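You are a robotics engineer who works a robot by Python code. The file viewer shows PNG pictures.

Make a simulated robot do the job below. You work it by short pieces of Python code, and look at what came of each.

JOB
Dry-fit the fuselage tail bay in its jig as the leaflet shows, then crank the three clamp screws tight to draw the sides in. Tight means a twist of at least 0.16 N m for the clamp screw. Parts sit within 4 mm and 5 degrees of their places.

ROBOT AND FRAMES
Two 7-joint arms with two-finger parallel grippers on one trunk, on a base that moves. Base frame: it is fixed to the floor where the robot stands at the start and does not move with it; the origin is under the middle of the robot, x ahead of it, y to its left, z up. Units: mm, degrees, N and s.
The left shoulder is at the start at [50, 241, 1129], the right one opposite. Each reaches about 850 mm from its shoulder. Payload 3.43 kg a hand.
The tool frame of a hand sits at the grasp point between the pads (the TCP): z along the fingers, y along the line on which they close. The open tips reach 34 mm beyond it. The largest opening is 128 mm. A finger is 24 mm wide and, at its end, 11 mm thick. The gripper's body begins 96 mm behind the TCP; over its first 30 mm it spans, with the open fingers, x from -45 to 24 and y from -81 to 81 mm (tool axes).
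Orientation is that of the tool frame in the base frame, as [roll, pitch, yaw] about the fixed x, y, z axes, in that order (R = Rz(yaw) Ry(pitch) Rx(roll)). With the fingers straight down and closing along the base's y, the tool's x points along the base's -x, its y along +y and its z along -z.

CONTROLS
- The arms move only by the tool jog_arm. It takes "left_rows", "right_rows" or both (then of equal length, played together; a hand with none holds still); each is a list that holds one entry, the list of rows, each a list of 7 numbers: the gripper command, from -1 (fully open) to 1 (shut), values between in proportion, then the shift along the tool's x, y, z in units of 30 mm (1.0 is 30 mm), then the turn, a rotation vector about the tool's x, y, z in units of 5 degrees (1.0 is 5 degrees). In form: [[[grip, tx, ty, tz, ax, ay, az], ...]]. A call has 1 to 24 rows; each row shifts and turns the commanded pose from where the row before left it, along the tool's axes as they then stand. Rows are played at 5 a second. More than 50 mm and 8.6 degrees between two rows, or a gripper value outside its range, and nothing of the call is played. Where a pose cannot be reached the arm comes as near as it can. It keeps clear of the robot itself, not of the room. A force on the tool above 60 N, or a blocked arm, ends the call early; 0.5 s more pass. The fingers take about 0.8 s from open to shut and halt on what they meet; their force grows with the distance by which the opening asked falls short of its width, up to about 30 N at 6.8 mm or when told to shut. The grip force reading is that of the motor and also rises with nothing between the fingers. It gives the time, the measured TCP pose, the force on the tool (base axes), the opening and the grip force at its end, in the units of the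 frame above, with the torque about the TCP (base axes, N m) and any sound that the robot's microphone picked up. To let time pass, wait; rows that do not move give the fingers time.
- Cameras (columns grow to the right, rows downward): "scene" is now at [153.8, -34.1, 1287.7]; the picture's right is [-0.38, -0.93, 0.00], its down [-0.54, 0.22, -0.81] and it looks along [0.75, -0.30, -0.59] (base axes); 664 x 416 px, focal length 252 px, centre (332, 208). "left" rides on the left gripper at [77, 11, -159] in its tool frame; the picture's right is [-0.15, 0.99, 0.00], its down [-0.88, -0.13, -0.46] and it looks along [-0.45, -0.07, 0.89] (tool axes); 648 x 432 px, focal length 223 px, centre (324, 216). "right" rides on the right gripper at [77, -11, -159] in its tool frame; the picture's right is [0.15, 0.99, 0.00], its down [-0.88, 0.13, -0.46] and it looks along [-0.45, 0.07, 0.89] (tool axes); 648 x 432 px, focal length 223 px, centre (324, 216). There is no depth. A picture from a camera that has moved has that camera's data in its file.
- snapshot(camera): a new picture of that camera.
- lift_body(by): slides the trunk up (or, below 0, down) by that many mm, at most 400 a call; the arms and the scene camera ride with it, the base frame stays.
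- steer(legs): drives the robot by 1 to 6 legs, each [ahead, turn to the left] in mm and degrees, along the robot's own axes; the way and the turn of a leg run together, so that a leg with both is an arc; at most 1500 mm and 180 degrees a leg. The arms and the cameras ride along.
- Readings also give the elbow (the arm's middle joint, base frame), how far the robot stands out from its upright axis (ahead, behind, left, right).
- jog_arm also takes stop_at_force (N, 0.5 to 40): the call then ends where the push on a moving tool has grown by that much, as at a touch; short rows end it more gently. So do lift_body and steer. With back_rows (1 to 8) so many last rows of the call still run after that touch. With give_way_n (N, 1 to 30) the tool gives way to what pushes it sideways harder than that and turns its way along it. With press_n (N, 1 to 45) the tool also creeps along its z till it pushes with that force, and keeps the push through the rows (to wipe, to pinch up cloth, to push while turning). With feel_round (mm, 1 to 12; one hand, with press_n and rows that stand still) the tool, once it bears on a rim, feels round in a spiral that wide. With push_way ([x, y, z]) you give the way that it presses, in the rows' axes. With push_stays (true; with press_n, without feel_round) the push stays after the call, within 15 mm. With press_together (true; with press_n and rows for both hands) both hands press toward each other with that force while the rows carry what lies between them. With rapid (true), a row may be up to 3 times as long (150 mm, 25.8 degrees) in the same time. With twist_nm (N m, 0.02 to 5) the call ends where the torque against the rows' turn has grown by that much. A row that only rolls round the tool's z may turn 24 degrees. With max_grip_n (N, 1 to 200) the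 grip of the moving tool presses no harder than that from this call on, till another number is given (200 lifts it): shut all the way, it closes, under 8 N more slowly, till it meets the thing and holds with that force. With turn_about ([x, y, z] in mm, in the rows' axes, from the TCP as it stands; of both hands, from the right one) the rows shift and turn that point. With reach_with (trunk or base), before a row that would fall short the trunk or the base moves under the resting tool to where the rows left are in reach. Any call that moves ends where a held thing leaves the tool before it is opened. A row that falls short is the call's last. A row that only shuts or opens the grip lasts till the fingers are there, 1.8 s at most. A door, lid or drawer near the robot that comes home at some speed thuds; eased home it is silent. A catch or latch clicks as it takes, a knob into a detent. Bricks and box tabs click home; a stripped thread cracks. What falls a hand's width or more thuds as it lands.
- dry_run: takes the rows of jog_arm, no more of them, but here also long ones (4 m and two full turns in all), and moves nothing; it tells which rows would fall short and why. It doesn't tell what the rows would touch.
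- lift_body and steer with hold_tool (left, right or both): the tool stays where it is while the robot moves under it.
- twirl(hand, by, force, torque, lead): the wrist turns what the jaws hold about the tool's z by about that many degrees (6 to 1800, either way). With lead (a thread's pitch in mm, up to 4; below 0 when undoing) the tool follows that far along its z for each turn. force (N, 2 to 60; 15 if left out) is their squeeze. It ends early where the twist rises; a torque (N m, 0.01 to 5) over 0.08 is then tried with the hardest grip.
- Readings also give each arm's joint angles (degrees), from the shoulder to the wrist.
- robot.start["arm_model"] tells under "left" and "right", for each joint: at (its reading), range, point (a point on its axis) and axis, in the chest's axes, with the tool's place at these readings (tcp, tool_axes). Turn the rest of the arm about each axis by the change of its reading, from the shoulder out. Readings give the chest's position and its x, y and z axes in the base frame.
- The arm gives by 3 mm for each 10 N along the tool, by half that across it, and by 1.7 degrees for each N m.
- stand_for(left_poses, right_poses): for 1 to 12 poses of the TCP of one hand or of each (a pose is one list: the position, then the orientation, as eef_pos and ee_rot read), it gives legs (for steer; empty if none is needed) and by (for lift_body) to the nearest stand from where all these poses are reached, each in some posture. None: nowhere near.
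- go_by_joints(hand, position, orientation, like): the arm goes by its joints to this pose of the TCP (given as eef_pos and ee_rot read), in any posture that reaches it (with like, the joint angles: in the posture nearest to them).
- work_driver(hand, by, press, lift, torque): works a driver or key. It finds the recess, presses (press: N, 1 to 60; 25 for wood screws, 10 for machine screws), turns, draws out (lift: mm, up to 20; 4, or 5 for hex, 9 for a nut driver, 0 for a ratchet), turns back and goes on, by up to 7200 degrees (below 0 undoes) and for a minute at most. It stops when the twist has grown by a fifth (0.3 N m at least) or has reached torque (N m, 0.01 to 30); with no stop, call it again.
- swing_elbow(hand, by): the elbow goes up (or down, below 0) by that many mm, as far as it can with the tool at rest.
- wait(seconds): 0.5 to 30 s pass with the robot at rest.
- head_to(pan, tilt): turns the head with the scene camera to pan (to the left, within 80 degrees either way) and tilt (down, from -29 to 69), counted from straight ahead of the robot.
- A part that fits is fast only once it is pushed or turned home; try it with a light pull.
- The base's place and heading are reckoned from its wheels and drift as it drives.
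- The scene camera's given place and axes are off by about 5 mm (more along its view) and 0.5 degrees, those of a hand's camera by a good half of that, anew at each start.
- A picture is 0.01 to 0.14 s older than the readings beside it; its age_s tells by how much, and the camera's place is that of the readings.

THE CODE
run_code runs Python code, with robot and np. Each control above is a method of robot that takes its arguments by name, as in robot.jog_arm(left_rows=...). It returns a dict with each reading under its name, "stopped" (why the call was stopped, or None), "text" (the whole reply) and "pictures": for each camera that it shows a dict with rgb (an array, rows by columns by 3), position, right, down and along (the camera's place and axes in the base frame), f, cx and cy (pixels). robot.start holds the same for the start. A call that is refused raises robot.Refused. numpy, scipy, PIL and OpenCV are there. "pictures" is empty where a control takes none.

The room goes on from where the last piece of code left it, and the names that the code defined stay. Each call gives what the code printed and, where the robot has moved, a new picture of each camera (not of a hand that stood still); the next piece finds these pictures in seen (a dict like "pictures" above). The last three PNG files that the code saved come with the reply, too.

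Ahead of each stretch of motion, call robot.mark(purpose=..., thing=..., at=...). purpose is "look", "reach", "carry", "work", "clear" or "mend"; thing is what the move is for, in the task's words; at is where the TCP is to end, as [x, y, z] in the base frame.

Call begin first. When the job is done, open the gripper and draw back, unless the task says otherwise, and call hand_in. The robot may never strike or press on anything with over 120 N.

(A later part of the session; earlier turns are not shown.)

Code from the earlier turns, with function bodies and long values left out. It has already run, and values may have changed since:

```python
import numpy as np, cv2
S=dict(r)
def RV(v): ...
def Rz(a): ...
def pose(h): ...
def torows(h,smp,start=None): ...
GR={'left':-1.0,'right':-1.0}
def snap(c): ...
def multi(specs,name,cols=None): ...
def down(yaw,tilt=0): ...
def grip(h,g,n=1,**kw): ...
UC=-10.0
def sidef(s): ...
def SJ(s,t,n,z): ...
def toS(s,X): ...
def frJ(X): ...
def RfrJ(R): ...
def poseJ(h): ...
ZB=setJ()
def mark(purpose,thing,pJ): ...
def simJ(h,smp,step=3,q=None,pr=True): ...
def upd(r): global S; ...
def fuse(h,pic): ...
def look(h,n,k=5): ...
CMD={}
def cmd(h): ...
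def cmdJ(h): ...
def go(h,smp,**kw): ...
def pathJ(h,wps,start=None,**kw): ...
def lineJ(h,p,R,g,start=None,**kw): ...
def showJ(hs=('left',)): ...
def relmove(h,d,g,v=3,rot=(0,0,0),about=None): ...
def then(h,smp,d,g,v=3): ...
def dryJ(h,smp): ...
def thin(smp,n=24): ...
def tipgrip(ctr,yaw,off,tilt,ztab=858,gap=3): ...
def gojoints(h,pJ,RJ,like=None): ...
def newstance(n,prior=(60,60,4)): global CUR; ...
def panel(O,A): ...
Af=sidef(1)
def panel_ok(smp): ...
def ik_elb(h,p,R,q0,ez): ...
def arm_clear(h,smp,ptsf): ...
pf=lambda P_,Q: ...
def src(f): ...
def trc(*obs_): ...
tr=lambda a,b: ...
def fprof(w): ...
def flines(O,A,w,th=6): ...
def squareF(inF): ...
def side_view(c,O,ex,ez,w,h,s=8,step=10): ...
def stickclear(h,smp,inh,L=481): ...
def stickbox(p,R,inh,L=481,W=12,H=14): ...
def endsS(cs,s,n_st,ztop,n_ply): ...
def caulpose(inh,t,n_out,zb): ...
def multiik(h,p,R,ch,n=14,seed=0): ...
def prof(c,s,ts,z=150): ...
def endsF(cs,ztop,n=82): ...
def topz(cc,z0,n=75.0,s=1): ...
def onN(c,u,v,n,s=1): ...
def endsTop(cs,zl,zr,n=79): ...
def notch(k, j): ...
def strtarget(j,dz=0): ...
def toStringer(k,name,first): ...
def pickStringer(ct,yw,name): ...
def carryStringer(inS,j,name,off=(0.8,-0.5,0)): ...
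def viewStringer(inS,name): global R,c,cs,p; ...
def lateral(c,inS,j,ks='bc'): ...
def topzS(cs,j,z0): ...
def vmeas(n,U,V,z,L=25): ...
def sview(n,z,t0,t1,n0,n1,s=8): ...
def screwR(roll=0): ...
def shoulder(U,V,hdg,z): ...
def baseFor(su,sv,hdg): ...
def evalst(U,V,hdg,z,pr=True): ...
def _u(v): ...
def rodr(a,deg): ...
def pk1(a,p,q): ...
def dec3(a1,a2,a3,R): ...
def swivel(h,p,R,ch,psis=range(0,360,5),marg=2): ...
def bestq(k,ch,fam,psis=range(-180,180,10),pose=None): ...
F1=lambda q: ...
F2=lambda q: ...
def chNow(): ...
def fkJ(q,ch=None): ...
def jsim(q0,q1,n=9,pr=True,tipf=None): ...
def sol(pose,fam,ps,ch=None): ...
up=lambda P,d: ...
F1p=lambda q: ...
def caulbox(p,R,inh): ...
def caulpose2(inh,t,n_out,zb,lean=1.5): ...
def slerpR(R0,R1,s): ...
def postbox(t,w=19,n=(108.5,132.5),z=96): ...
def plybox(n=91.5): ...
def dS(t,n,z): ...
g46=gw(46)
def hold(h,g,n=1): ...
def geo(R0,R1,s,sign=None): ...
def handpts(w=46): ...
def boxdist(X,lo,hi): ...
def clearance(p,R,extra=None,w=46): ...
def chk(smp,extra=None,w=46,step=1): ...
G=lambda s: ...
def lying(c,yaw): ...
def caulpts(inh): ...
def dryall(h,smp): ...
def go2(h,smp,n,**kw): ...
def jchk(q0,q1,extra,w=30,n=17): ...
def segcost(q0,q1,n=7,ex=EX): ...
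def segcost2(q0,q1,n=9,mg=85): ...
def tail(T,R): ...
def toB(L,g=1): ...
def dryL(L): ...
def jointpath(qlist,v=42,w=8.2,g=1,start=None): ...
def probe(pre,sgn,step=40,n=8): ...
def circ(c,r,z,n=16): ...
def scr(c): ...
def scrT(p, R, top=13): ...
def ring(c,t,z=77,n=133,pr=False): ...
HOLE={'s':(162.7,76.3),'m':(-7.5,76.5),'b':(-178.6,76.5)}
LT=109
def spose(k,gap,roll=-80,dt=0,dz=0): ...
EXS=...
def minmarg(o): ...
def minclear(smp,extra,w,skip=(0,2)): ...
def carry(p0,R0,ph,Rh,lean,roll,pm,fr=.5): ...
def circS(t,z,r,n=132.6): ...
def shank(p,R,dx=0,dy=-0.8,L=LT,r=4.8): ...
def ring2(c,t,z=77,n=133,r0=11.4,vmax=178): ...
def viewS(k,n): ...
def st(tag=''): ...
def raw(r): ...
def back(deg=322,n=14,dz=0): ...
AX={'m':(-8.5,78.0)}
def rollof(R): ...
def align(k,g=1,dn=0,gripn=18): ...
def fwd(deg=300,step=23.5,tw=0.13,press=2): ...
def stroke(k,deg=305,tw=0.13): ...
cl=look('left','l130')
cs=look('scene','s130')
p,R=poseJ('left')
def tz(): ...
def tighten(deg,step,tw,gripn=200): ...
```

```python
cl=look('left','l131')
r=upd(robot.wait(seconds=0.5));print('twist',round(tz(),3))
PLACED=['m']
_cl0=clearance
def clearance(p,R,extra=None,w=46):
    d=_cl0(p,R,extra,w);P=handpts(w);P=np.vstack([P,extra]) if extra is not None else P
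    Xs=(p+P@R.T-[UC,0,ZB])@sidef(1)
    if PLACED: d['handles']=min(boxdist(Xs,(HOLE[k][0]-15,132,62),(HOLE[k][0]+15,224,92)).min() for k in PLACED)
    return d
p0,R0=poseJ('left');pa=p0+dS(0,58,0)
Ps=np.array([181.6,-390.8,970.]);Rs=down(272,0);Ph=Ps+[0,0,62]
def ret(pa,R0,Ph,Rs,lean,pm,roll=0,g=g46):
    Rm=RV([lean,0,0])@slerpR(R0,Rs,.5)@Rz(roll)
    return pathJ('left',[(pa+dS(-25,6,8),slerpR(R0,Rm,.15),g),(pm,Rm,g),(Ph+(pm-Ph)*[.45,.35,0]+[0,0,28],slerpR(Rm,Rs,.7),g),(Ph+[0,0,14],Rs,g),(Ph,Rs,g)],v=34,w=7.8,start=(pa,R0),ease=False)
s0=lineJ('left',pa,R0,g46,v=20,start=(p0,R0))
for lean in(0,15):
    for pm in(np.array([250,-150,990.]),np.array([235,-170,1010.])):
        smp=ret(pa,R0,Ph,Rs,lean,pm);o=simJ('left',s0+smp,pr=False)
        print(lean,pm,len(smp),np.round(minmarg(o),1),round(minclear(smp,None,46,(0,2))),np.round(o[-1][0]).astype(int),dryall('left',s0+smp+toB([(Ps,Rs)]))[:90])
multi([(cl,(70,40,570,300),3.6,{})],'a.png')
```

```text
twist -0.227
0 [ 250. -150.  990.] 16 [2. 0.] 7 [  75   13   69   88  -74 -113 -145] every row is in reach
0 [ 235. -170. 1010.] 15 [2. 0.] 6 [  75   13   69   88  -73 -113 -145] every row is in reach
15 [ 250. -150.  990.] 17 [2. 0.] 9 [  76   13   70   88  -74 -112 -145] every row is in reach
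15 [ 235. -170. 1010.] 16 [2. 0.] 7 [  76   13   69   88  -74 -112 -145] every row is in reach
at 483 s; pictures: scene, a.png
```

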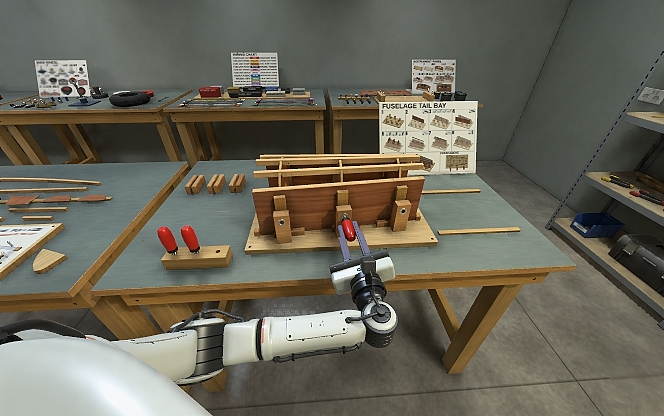

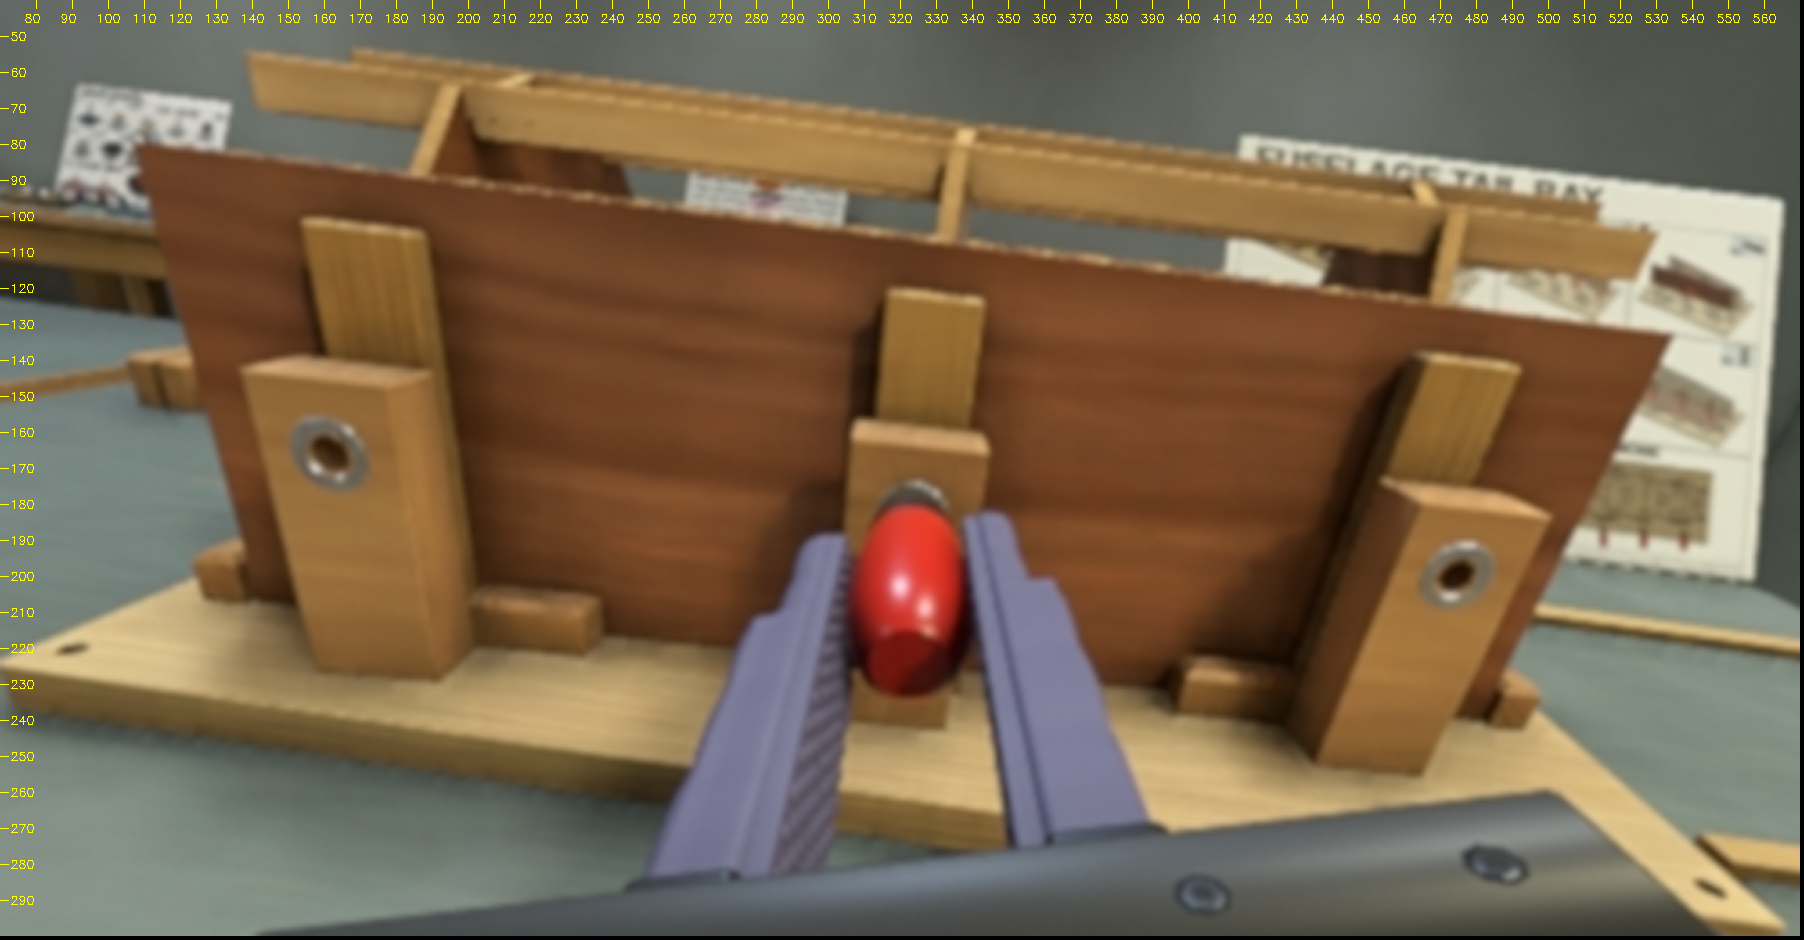

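```python
def orient(pitch,yawd,roll):
    # tool z along -n pitched down by pitch, swung toward +V by yawd; roll as in screwR
    return Rz(-yawd)@RV(-Af[:,0]*pitch)@screwR(roll)
print(np.round(orient(90,0,95),2),np.round(Rs,2),rollof(R0))
r0=rollof(R0)%360
pa=p0+dS(0,62,0);s0=lineJ('left',pa,R0,g46,v=21,start=(p0,R0))
cands={}
for yw in(0,15):
  for pit in(15,30):
    for zz in(985,1020):
        wps=[(np.array([274,-30,958.]),orient(2,0,r0-3),g46),(np.array([232,-170,zz-15.]),orient(pit*.6,yw,r0-22),g46),(np.array([185,-295,zz+15.]),orient(pit+12,yw*.5,r0-45),g46),(Ph+[-4,20,25],slerpR(orient(pit+12,yw*.5,r0-45),Rs,.8),g46),(Ph,Rs,g46)]
        smp=pathJ('left',wps,v=36,w=7.8,start=(pa,R0),ease=False);o=simJ('left',s0+smp,pr=False);cands[(yw,pit,zz)]=(wps,smp)
        print(yw,pit,zz,len(smp),np.round(minmarg(o),1),round(minclear(smp,None,46,(0,1))),np.round(o[-1][0]).astype(int),dryall('left',s0+smp+toB([(Ps,Rs)]))[:90])
```

```text
[[-0. -1.  0.]
 [-1.  0.  0.]
 [-0. -0. -1.]] [[ 0. -1. -0.]
 [-1. -0. -0.]
 [ 0.  0. -1.]] 165.30074612860864
0 15 985 18 [7.3 0. ] 13 [ -21   81   38   88   81 -106  -58] every row is in reach
0 15 1020 19 [4. 0.] 18 [  -9   78   30   88   76 -110  -59] every row is in reach
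0 30 985 17 [2. 0.] 15 [  -3   75   27   88   73 -113  -60] every row is in reach
0 30 1020 17 [2. 0.] 17 [  -3   75   27   88   73 -113  -60] every row is in reach
15 15 985 19 [7.1 0. ] 13 [ -1 120 -27  88 124 -67 -67] every row is in reach
15 15 1020 19 [3.1 0. ] 17 [ -1 120 -27  88 124 -67 -67] every row is in reach
15 30 985 18 [5.6 0. ] 14 [  0 118 -26  88 122 -69 -66] every row is in reach
15 30 1020 18 [2. 1.] 17 [  2 117 -26  88 120 -70 -65] every row is in reach
at 483 s; pictures: scene
```

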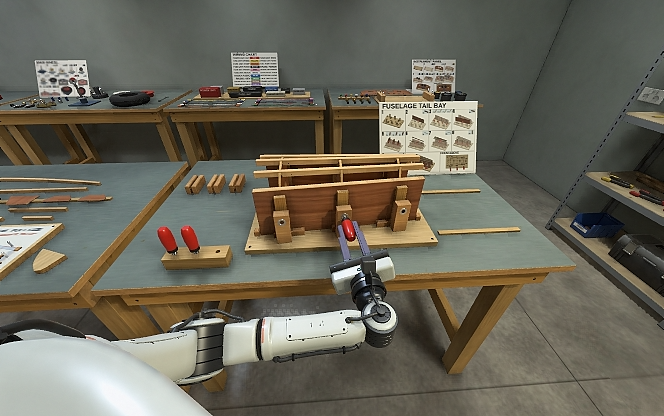

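```python
wps,smp=cands[(0,15,1020)];chk(smp)
mark('clear','first clamp screw',pa)
grip('left',g46);CMD['left']=fuse('left',snap('left'));st('open')
ok=go('left',lineJ('left',pa,R0,g46,v=21))
mark('reach','second clamp screw',Ps)
smp=pathJ('left',wps,v=36,w=7.8,ease=False);ok=ok and go('left',smp);showJ()
cl=look('left','l132');cs=look('scene','s132');p,R=poseJ('left')
LS=sum([scr((181.3,v)) for v in(-390.8,-445.8)],[])
multi([(cl,(270,110,380,250),7,dict(lines=LS)),(cs,(150,160,230,275),8,dict(lines=LS+[(p-60*R[:,2],p+34*R[:,2])]))],'a.png')
```

```text
0 [268 -18 957] handles 18 | 1 [265 -50 966] handles 19 | 2 [259 -81 975] handles 47 | 3 [ 249 -112  986] handles 79 | 4 [ 240 -144  996] posts 71 | 5 [ 229 -175 1005] posts 64 | 6 [ 218 -206 1014] posts 61 | 7 [ 207 -238 1021] cauls 62 | 8 [ 196 -266 1028] side 51 | 9 [ 189 -289 1034] side 48 | 10 [ 184 -306 1038] screws 42 | 11 [ 183 -317 1042] screws 34 | 12 [ 182 -328 1045] screws 28 | 13 [ 181 -338 1048] screws 24 | 14 [ 180 -348 1051] screws 24 | 15 [ 179 -359 1053] screws 27 | 16 [ 179 -369 1050] screws 28 | 17 [ 179 -380 1045] screws 27 | 18 [ 182 -391 1032] screws 20 | 
open t 484.3 tip [ -8.6 101.4  76.3] tcp [ -8.6 210.4  76.1] F(t,n,z) [ 0.4 -0.1  0.5] T(tool) [0.01, 0.0, 0.0] w 46.0 0.1 q [25, 22, -53, 91, -57, -92, -76] stop: None
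  | left joints allow a turn about the tool's z of: [150.0, -250.0]
 dev left [-0.52  0.12  1.58] [-0.08 -0.02 -0.1 ]
 dev left [ 1.16 -0.43  0.87] [ 0.16 -0.36  0.13]
t 489.7 stopped: 
  left J [ 182.8 -391.2 1032.9] [-179.6    0.1  -87.9] F [0.  0.4 0.1] T [-0.01, -0.01, -0.02] w 46.0 0.0 q [-29, 82, 43, 87, 83, -104, -58] elb [ 445. -518. 1198.]
at 490 s; pictures: scene, left, a.png
```

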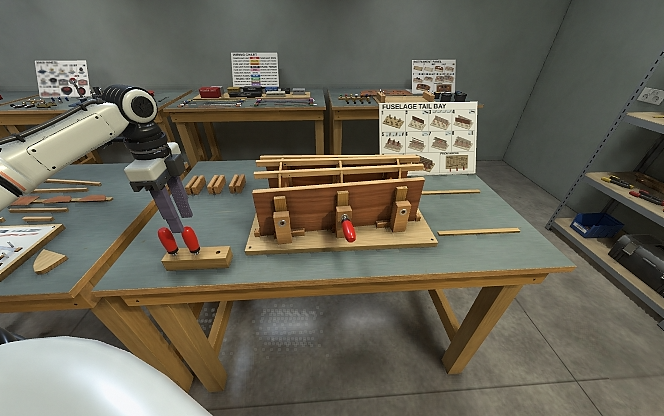

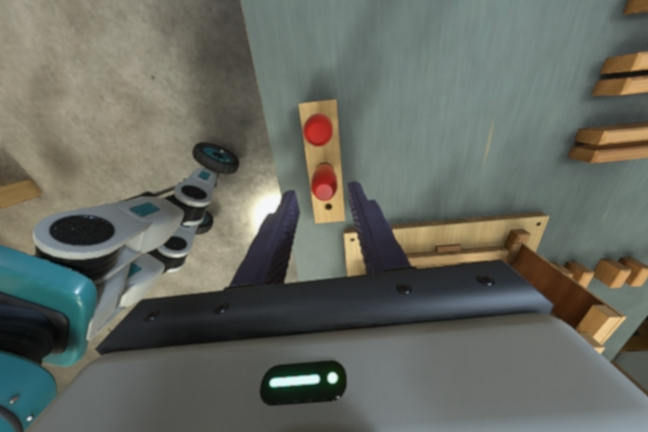

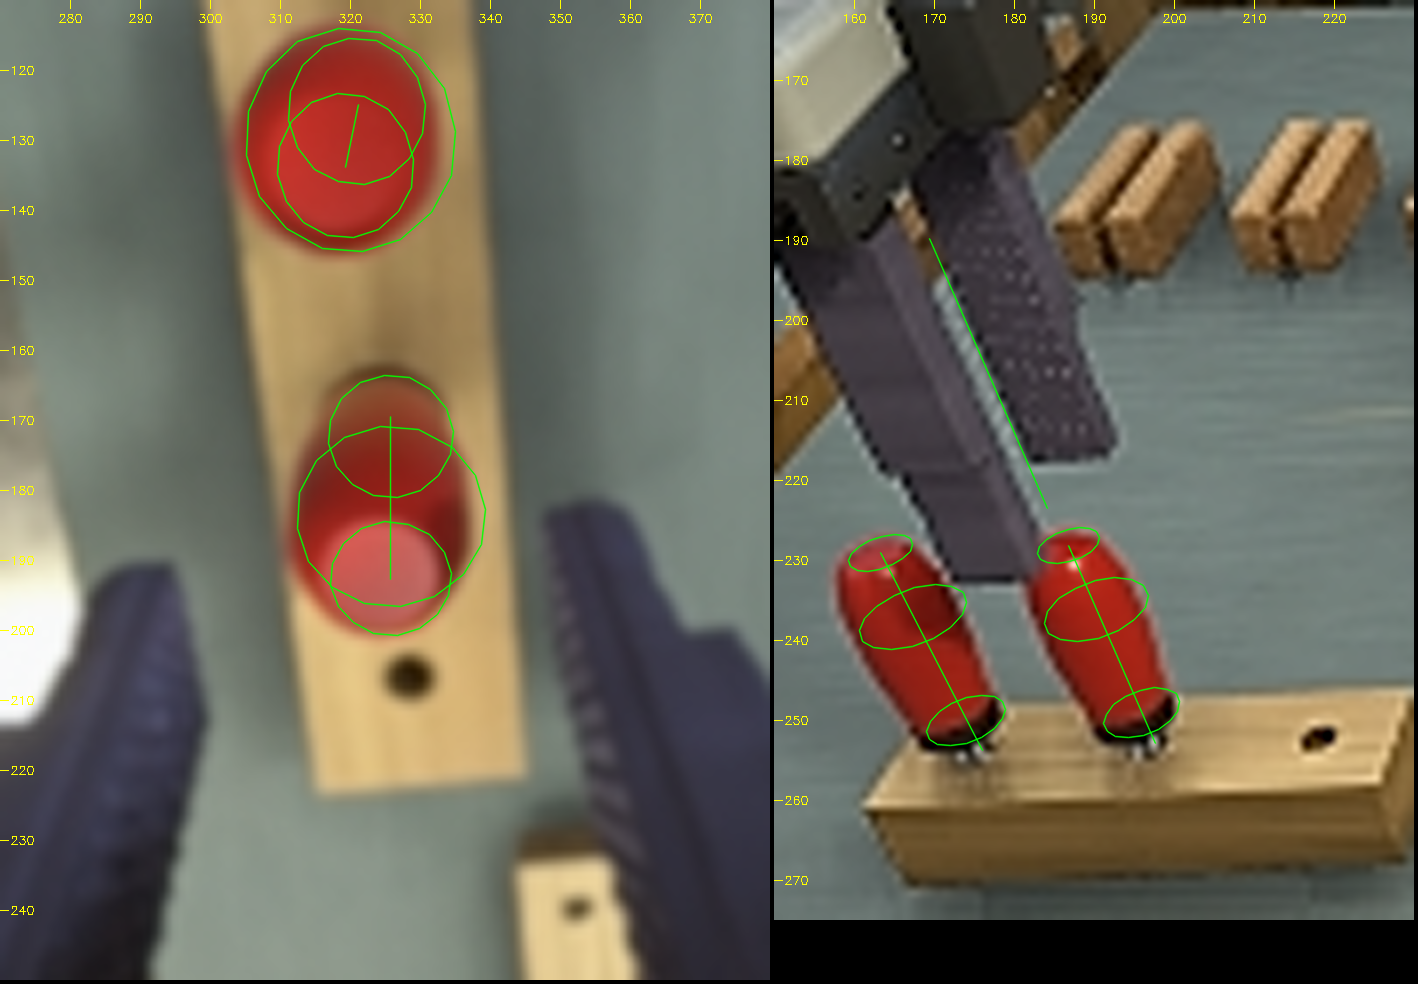

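```python
Ps=np.array([182.0,-391.1,970.])
smp=lineJ('left',Ps+[0,0,44],Rs,g46,v=12);smp+=lineJ('left',Ps,Rs,g46,v=12,start=(Ps+[0,0,44],Rs))
ok=go('left',smp);showJ()
cl=look('left','l133');cs=look('scene','s133');p,R=poseJ('left')
multi([(cl,(270,150,380,260),7,dict(lines=scrT(p,R,983-p[2]))),(cs,(150,180,230,275),9,dict(lines=[(p-60*R[:,2],p+64*R[:,2])]))],'a.png')
```

```text
dev left [ 0.42 -0.31  0.03] [-0.04 -0.27  0.11]
t 491.4 stopped: 
  left J [ 182.4 -391.4  970. ] [-179.7   -0.1  -87.9] F [0.6 0.  0. ] T [0.0, 0.04, -0.01] w 46.0 0.1 q [-30, 80, 37, 88, 81, -96, -58] elb [ 448. -522. 1180.]
at 491 s; pictures: scene, left, a.png
```

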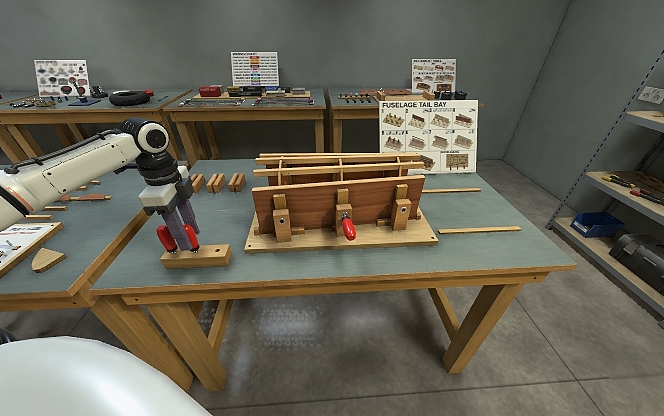

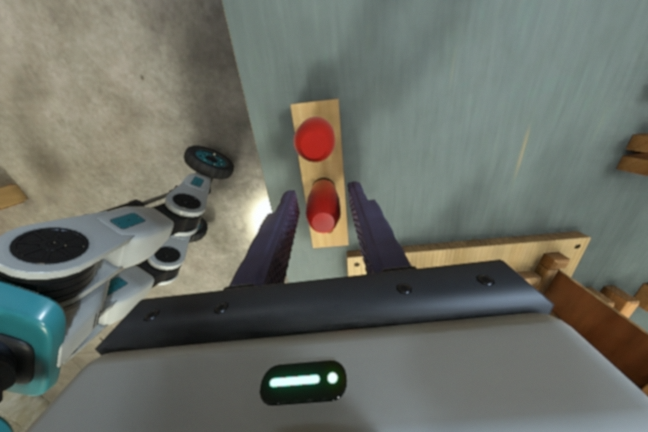

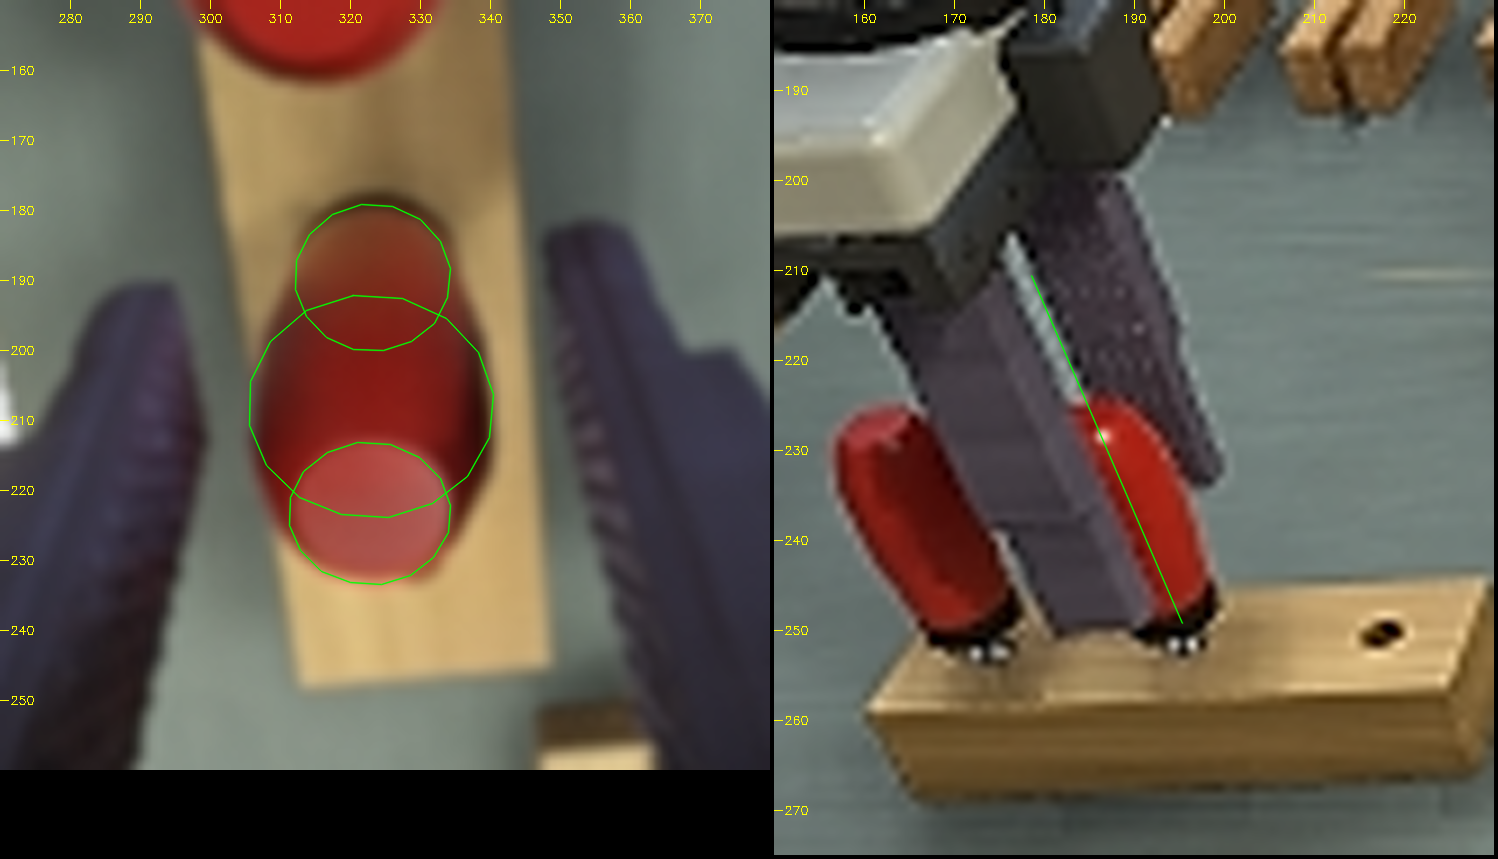

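```python
grip('left',1,max_grip_n=200)
mark('carry','second clamp screw',spose('s',-17)[0])
smp=relmove('left',[0,0,42],1,v=5);ok=go('left',smp,stop_at_force=8)
if ok: go('left',relmove('left',[0,0,30],1,v=15))
showJ();SCREWS=[-446]
cl=look('left','l134');p,R=poseJ('left')
multi([(cl,(280,150,370,250),7,dict(lines=scrT(p,R,13)+shank(p,R,0.4,-.55)))],'a.png')
p0,R0=cmdJ('left');ph,Rh=spose('s',12,roll=-10,dt=0,dz=1)
cands={}
for yw in(10,25):
  for pit in(55,40):
        wps=[(np.array([200,-320,1050.]),orient(80,yw,80),1),(np.array([235,-170,1050.]),orient(pit,yw,45),1),(np.array([255,10,1035.]),orient(14,yw*.3,10),1),(ph+dS(-25,22,20),orient(2,0,-8),1),(ph,Rh,1)]
        smp=pathJ('left',wps,v=36,w=7.8);o=simJ('left',smp,pr=False);cands[(yw,pit)]=(wps,smp)
        ext=[(frJ(ph+dS(0,-30,0)),RfrJ(Rh@Rz(a)),1) for a in(0,130,260)]
        print(yw,pit,len(smp),np.round(minmarg(o),1),round(minclear(smp,EXS,29,(0,2))),np.round(o[-1][0]).astype(int),robot.dry_run(left_rows=[torows('left',smp[-21:]+ext,start=cmd('left'))])['text'][:120])
```

```text
dev left [-3.04 -0.42  0.12] [-0.06 -0.09  0.1 ]
 dev left [-1.84  0.35  0.43] [-0.04 -0.05  0.12]
t 495.4 stopped: 
  left J [ 179.2 -391.  1042.5] [-179.8   -0.1  -87.8] F [ 0.5  0.1 -0.4] T [-0.02, 0.04, 0.02] w 27.7 30.1 q [-26, 84, 42, 86, 83, -106, -58] elb [ 440. -519. 1199.]
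10 55 22 [  7.  184.7] 28 [-64 145  40 115  20 -60 141] every row is in reach
10 40 22 [  2.3 184.7] 12 [-64 145  40 115  20 -60 141] every row is in reach
25 55 23 [  4.5 184.7] 27 [-64 145  40 115  20 -60 141] every row is in reach
25 40 23 [2.  7.5] 18 [ 41 -11 -50  47 -66 -86 106] every row is in reach
at 495 s; pictures: scene, left, a.png
```

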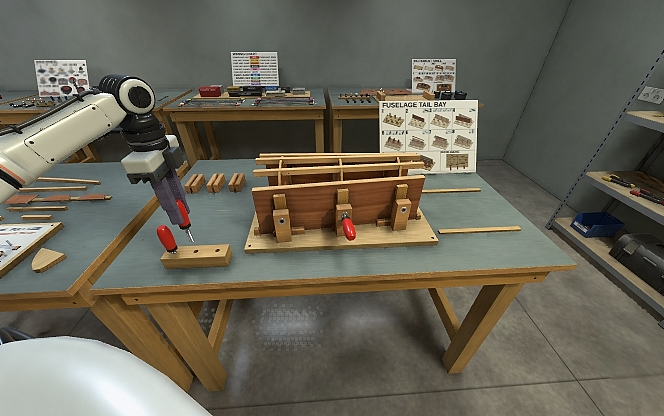

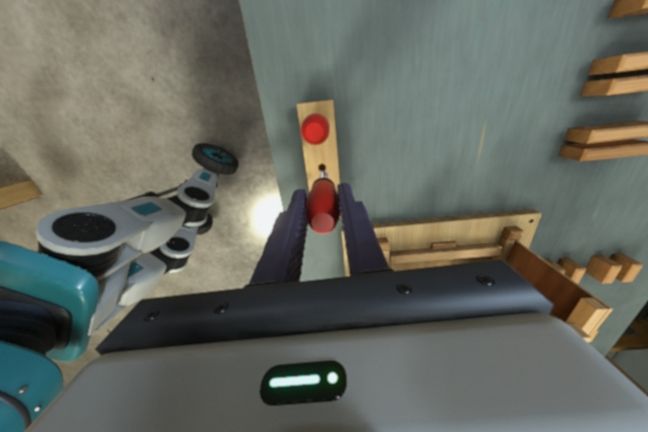

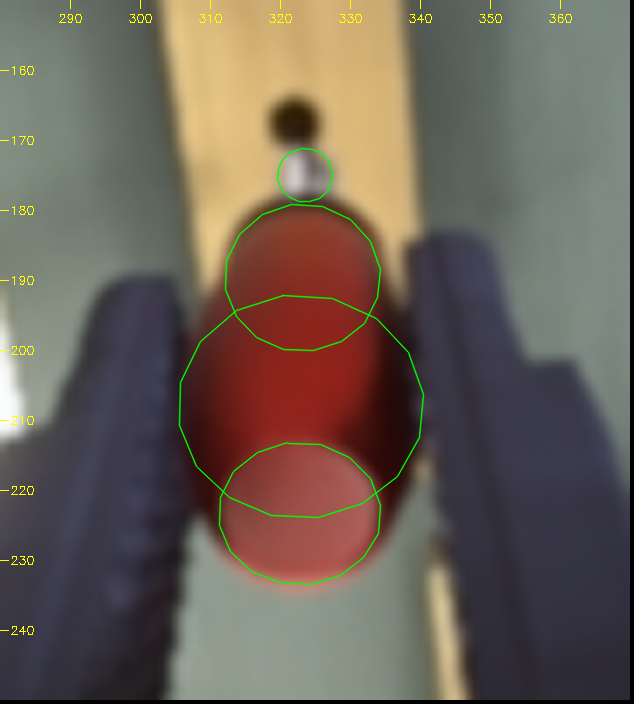

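```python
for yw,pit,z1 in((10,55,1040),(15,52,1025),(15,60,1010)):
    wps=[(np.array([195,-320,1042.]),orient(78,yw,80),1),(np.array([238,-175,z1+0.]),orient(pit,yw,45),1),(np.array([260,10,1032.]),orient(14,yw*.3,10),1),(ph+dS(-25,22,20),orient(2,0,-8),1),(ph,Rh,1)]
    smp=pathJ('left',wps,v=38,w=8.3);o=simJ('left',smp,pr=False);cands[(yw,pit,z1)]=(wps,smp)
    print(yw,pit,z1,len(smp),np.round(minmarg(o),1),round(minclear(smp,EXS,29,(0,2))),[np.round(x[0][:3]).astype(int).tolist() for x in o[::3]])
    print('   ',robot.dry_run(left_rows=[torows('left',smp+ext,start=cmd('left'))])['text'][:120] if len(smp)<=21 else 'long')
```

```text
10 55 1040 21 [  6.1 184.7] 25 [[-25, 82, 43], [-24, 79, 40], [-29, 93, 32], [-50, 118, 38], [-64, 145, 42], [-64, 145, 44], [-64, 145, 42]]
    every row is in reach
15 52 1025 21 [  4.6 184.7] 23 [[-25, 82, 43], [-24, 76, 41], [-25, 84, 28], [-50, 115, 35], [-64, 145, 40], [-64, 145, 43], [-64, 145, 42]]
    every row is in reach
15 60 1010 21 [  6.9 184.7] 19 [[-25, 82, 43], [-25, 78, 39], [-32, 95, 30], [-52, 117, 37], [-64, 145, 40], [-64, 145, 43], [-64, 145, 42]]
    every row is in reach
at 495 s; pictures: scene
```

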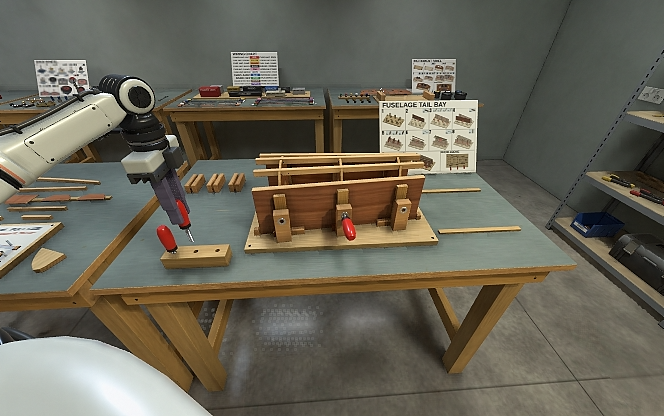

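```python
wps,smp=cands[(10,55,1040)];chk(smp,EXS,29)
ok=go('left',smp);showJ()
e,tipS=viewS('s',135)
```

```text
0 [ 184 -372 1042] screws 46 | 1 [ 192 -338 1042] bench 76 | 2 [ 200 -307 1042] bench 77 | 3 [ 208 -278 1041] side 70 | 4 [ 216 -250 1041] posts 62 | 5 [ 224 -223 1041] posts 41 | 6 [ 231 -196 1040] posts 31 | 7 [ 237 -169 1039] posts 31 | 8 [ 242 -142 1039] posts 31 | 9 [ 245 -116 1037] posts 43 | 10 [ 248  -91 1036] posts 63 | 11 [ 251  -65 1035] handles 47 | 12 [ 254  -39 1034] handles 30 | 13 [ 257  -12 1032] handles 25 | 14 [ 258   17 1026] handles 27 | 15 [ 258   48 1017] handles 31 | 16 [ 256   81 1004] handles 36 | 17 [254 115 991] posts 56 | 18 [248 146 977] posts 32 | 19 [238 175 962] posts 21 | 20 [228 184 953] posts 12 | 
 dev left [ 4.67 -1.17  0.32] [ 0.26 -0.1  -0.41]
t 500.8 stopped: 
  left J [233.  183.  953.6] [-90.7  79.7  93.9] F [ 0.1 -0.6 -0.6] T [0.0, 0.03, -0.03] w 27.7 30.2 q [42, -10, -55, 49, -61, -89, 107] elb [ 508.  -91. 1006.]
tip [161.9 149.1  77.4] apparent [162.5 149.1  77.1] ring (array([163.2,  78.3]), 0.27, 0.1) ring-tip (t,z) [0.6 1.2] axis err deg [ 0.4 -0.1]
at 501 s; pictures: scene, left, a.png
```

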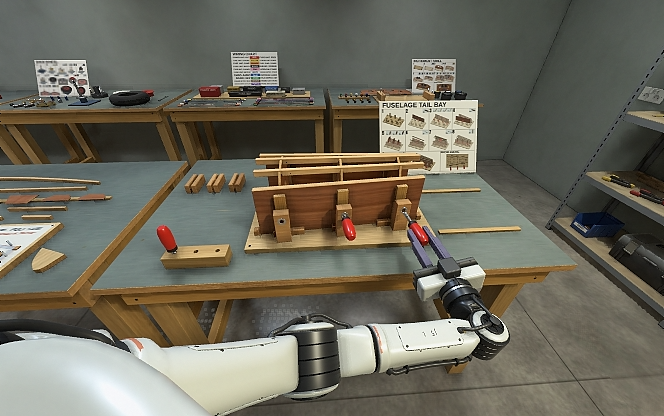

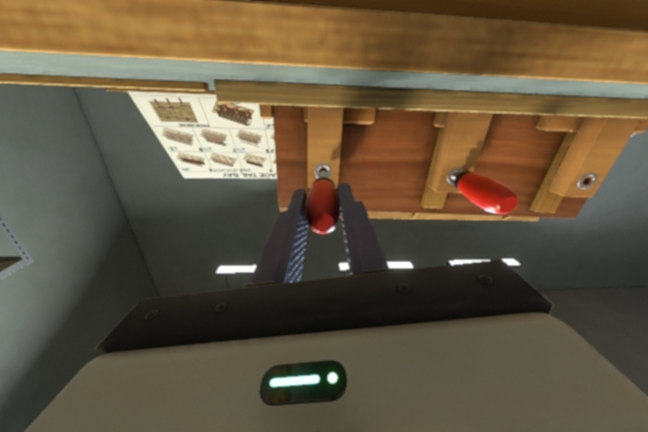

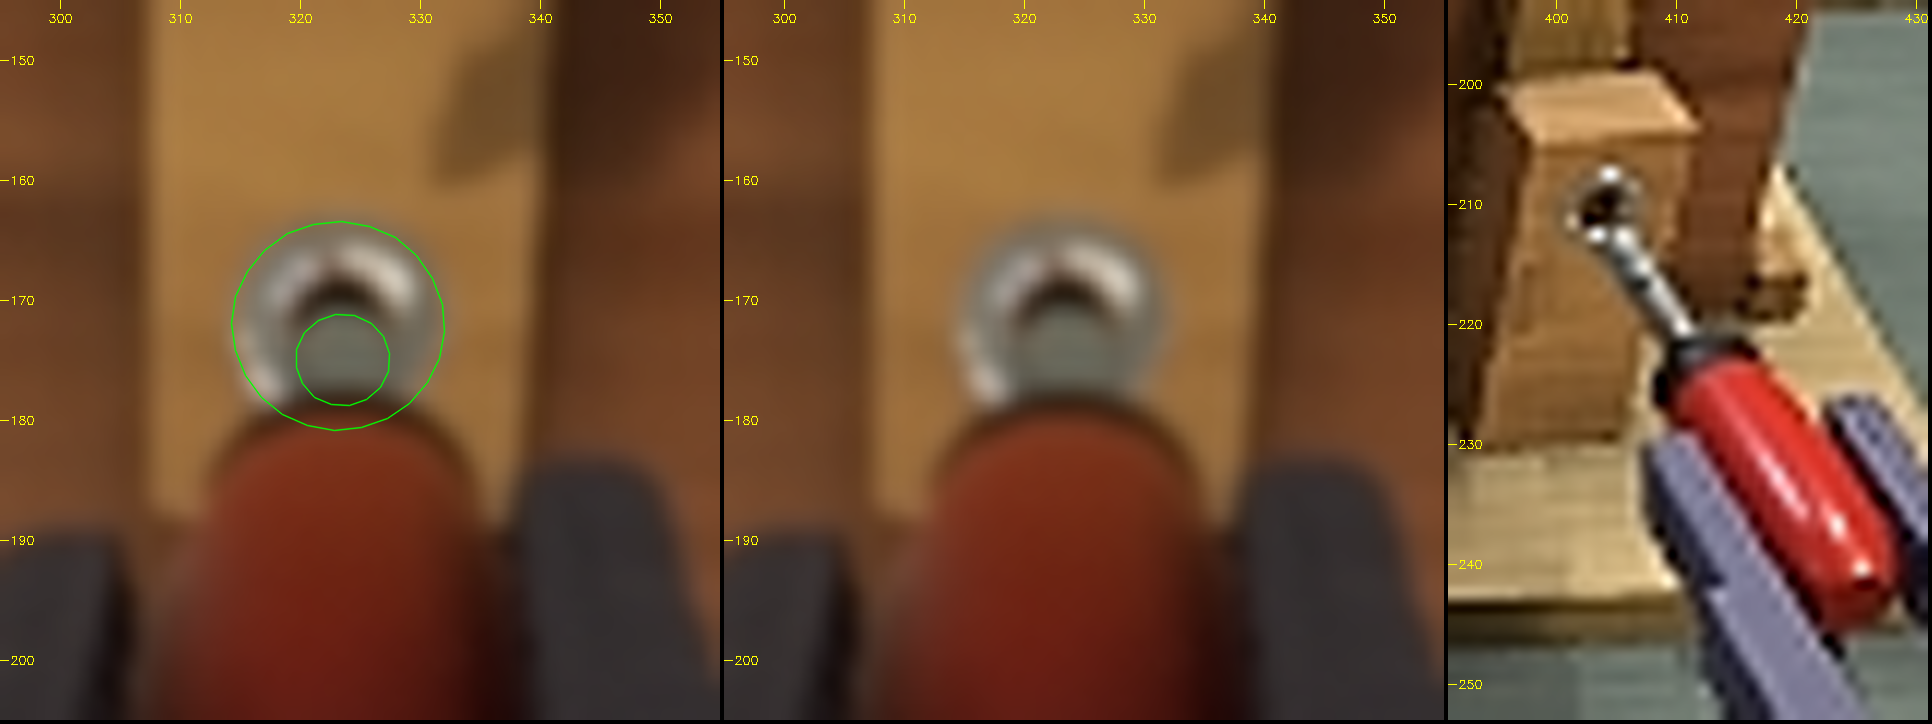

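```python
mark('work','second clamp screw',SJ(1,162.7,100.5+LT,77.5))
smp=lineJ('left',SJ(1,162.5,137.5+LT,78.2),screwR(-10),1,v=4);ok=go('left',smp,stop_at_force=5);showJ()
e,tipS=viewS('s',136)
```

```text
dev left [0.87 0.29 0.45] [ 0.21 -0.14 -0.32]
t 501.8 stopped: 
  left J [222.3 183.7 954.6] [-90.9  79.8  93.8] F [-0.1 -0.2 -0.6] T [-0.0, -0.03, -0.01] w 27.7 30.0 q [43, -10, -55, 47, -60, -88, 107] elb [ 504.  -91. 1011.]
tip [163.3 138.4  78.3] apparent [163.9 138.4  78.1] ring (array([163.2,  77.6]), 0.36, 0.16) ring-tip (t,z) [-0.8 -0.4] axis err deg [ 0.3 -0.2]
at 502 s; pictures: scene, left, a.png
```

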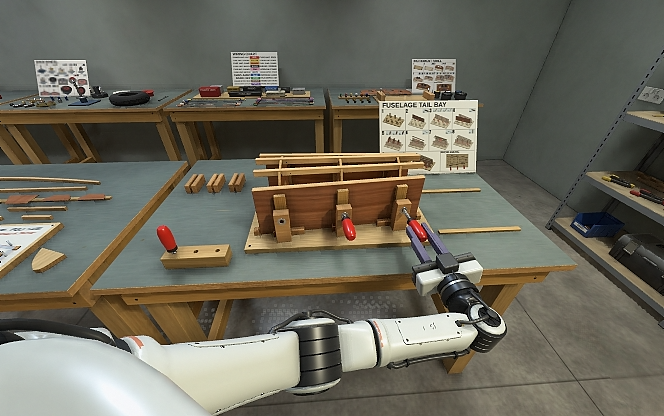

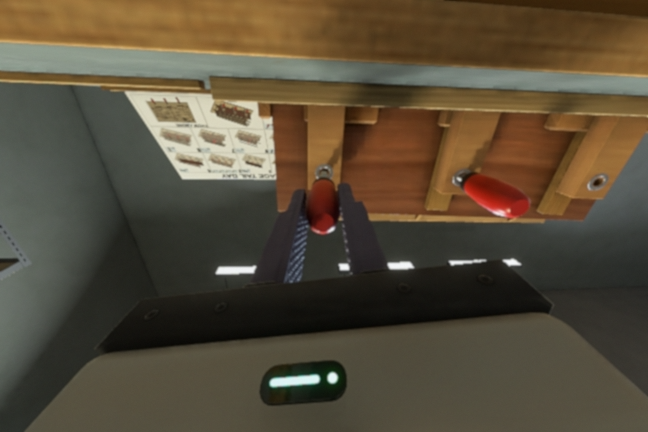

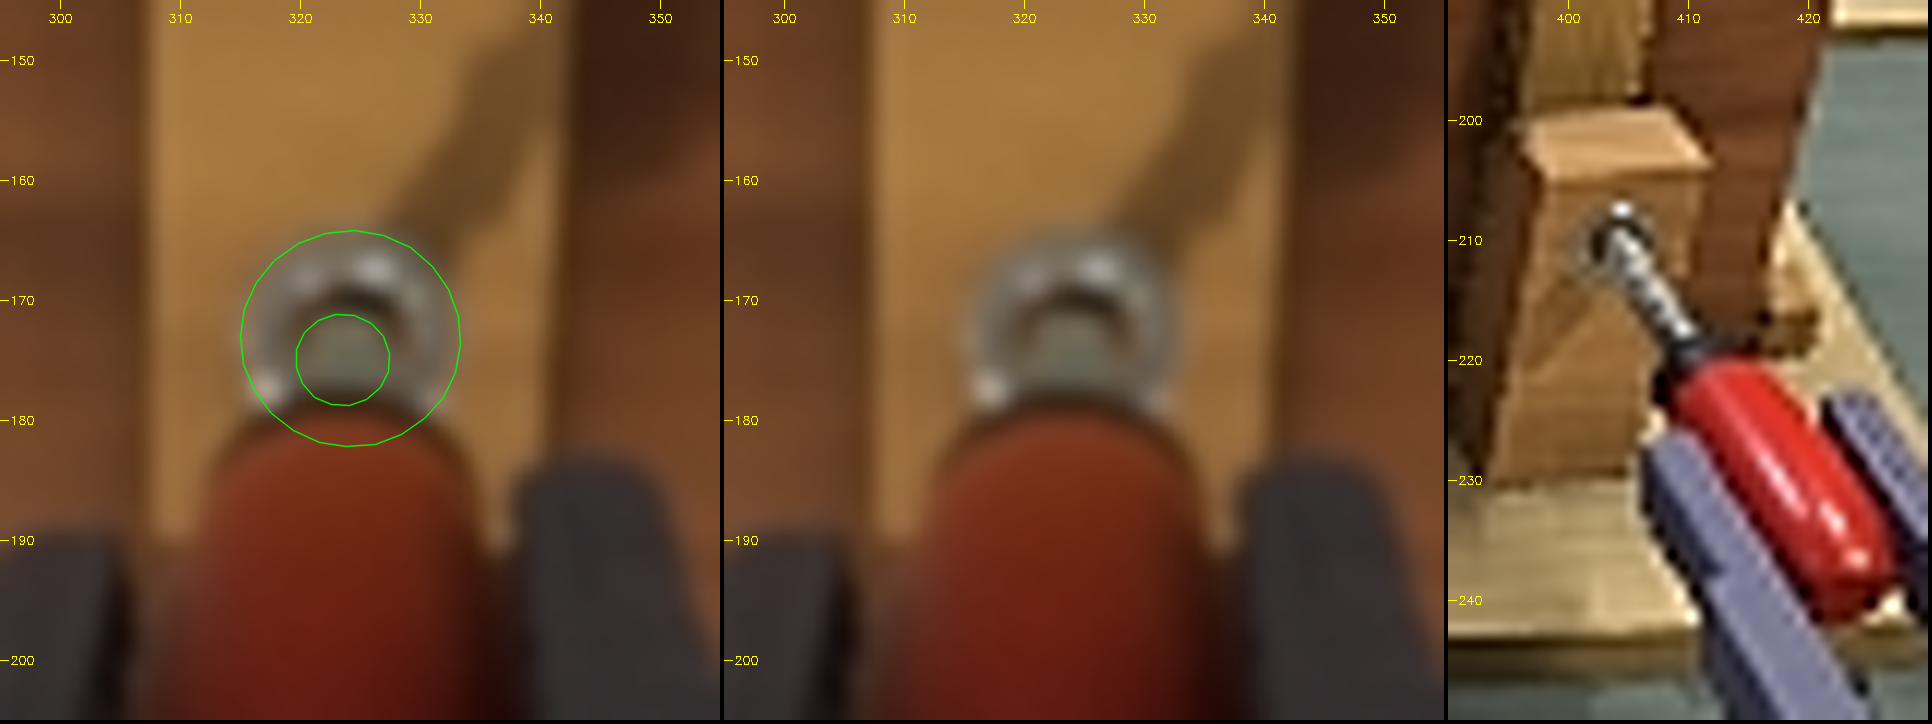

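```python
smp=relmove('left',dS(-0.6,-4,-1.0),1,v=2);smp=then('left',smp,dS(0,-23,0),1,v=2)
ok=go('left',smp,stop_at_force=4);st('in')
e,tipS=viewS('s',137)
```

```text
in t 505.1 tip [161.7 116.3  77.4] tcp [162.  225.3  77.2] F(t,n,z) [-1.2 -0.5 -1.1] T(tool) [-0.03, 0.02, 0.03] w 28.0 29.6 q [45, -10, -54, 42, -60, -85, 110] stop: stopped in row 14 (left hand): the force on the tool changed by as much as was asked; the commanded pose now lies on the row's line, as far along as the tool got
  | left joints allow a turn about the tool's z of: [300.0, -60.0]
tip [161.7 116.3  77.4] apparent [162.3 116.3  77.1] ring (array([162.9,  78.3]), 0.44, 0.01) ring-tip (t,z) [0.6 1.2] axis err deg [-0.2  0.1]
at 505 s; pictures: scene, left, a.png
```

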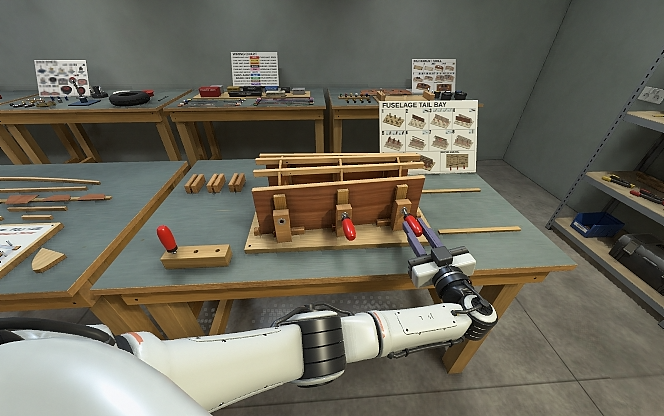

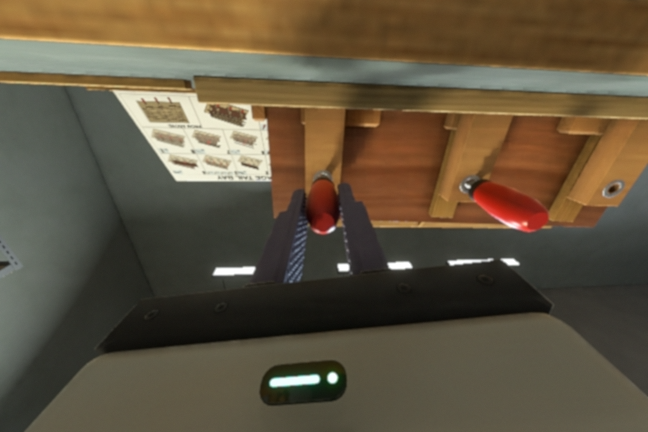

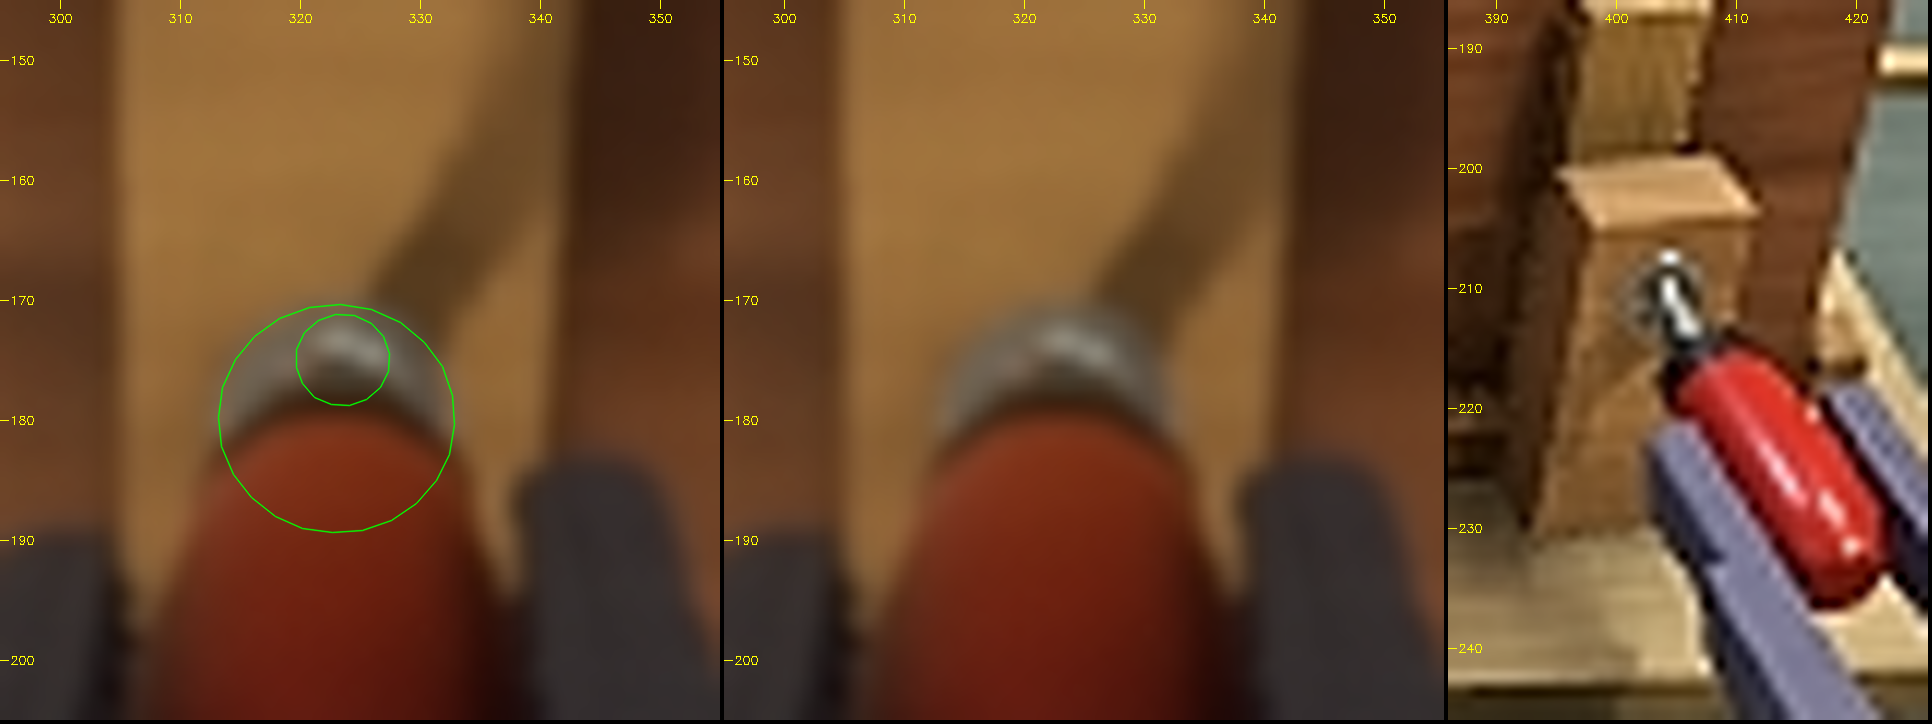

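```python
AX['s']=(161.9,77.1)
d=fwd(275,tw=0.15,press=4);st('first')
cl=look('left','l138');p,R=poseJ('left')
multi([(cl,(280,150,370,250),7,dict(lines=scrT(p,R,13)))],'a.png')
```

```text
rolled 275
first t 508.4 tip [162.6 114.4  77.2] tcp [162.6 223.4  77.2] F(t,n,z) [-2.   4.1  0.6] T(tool) [-0.07, -0.19, -0.03] w 28.0 30.0 q [56, -5, -82, 42, -31, -93, -157] stop: None
  | left joints allow a turn about the tool's z of: [20.0, -340.0]
at 508 s; pictures: scene, left, a.png
```

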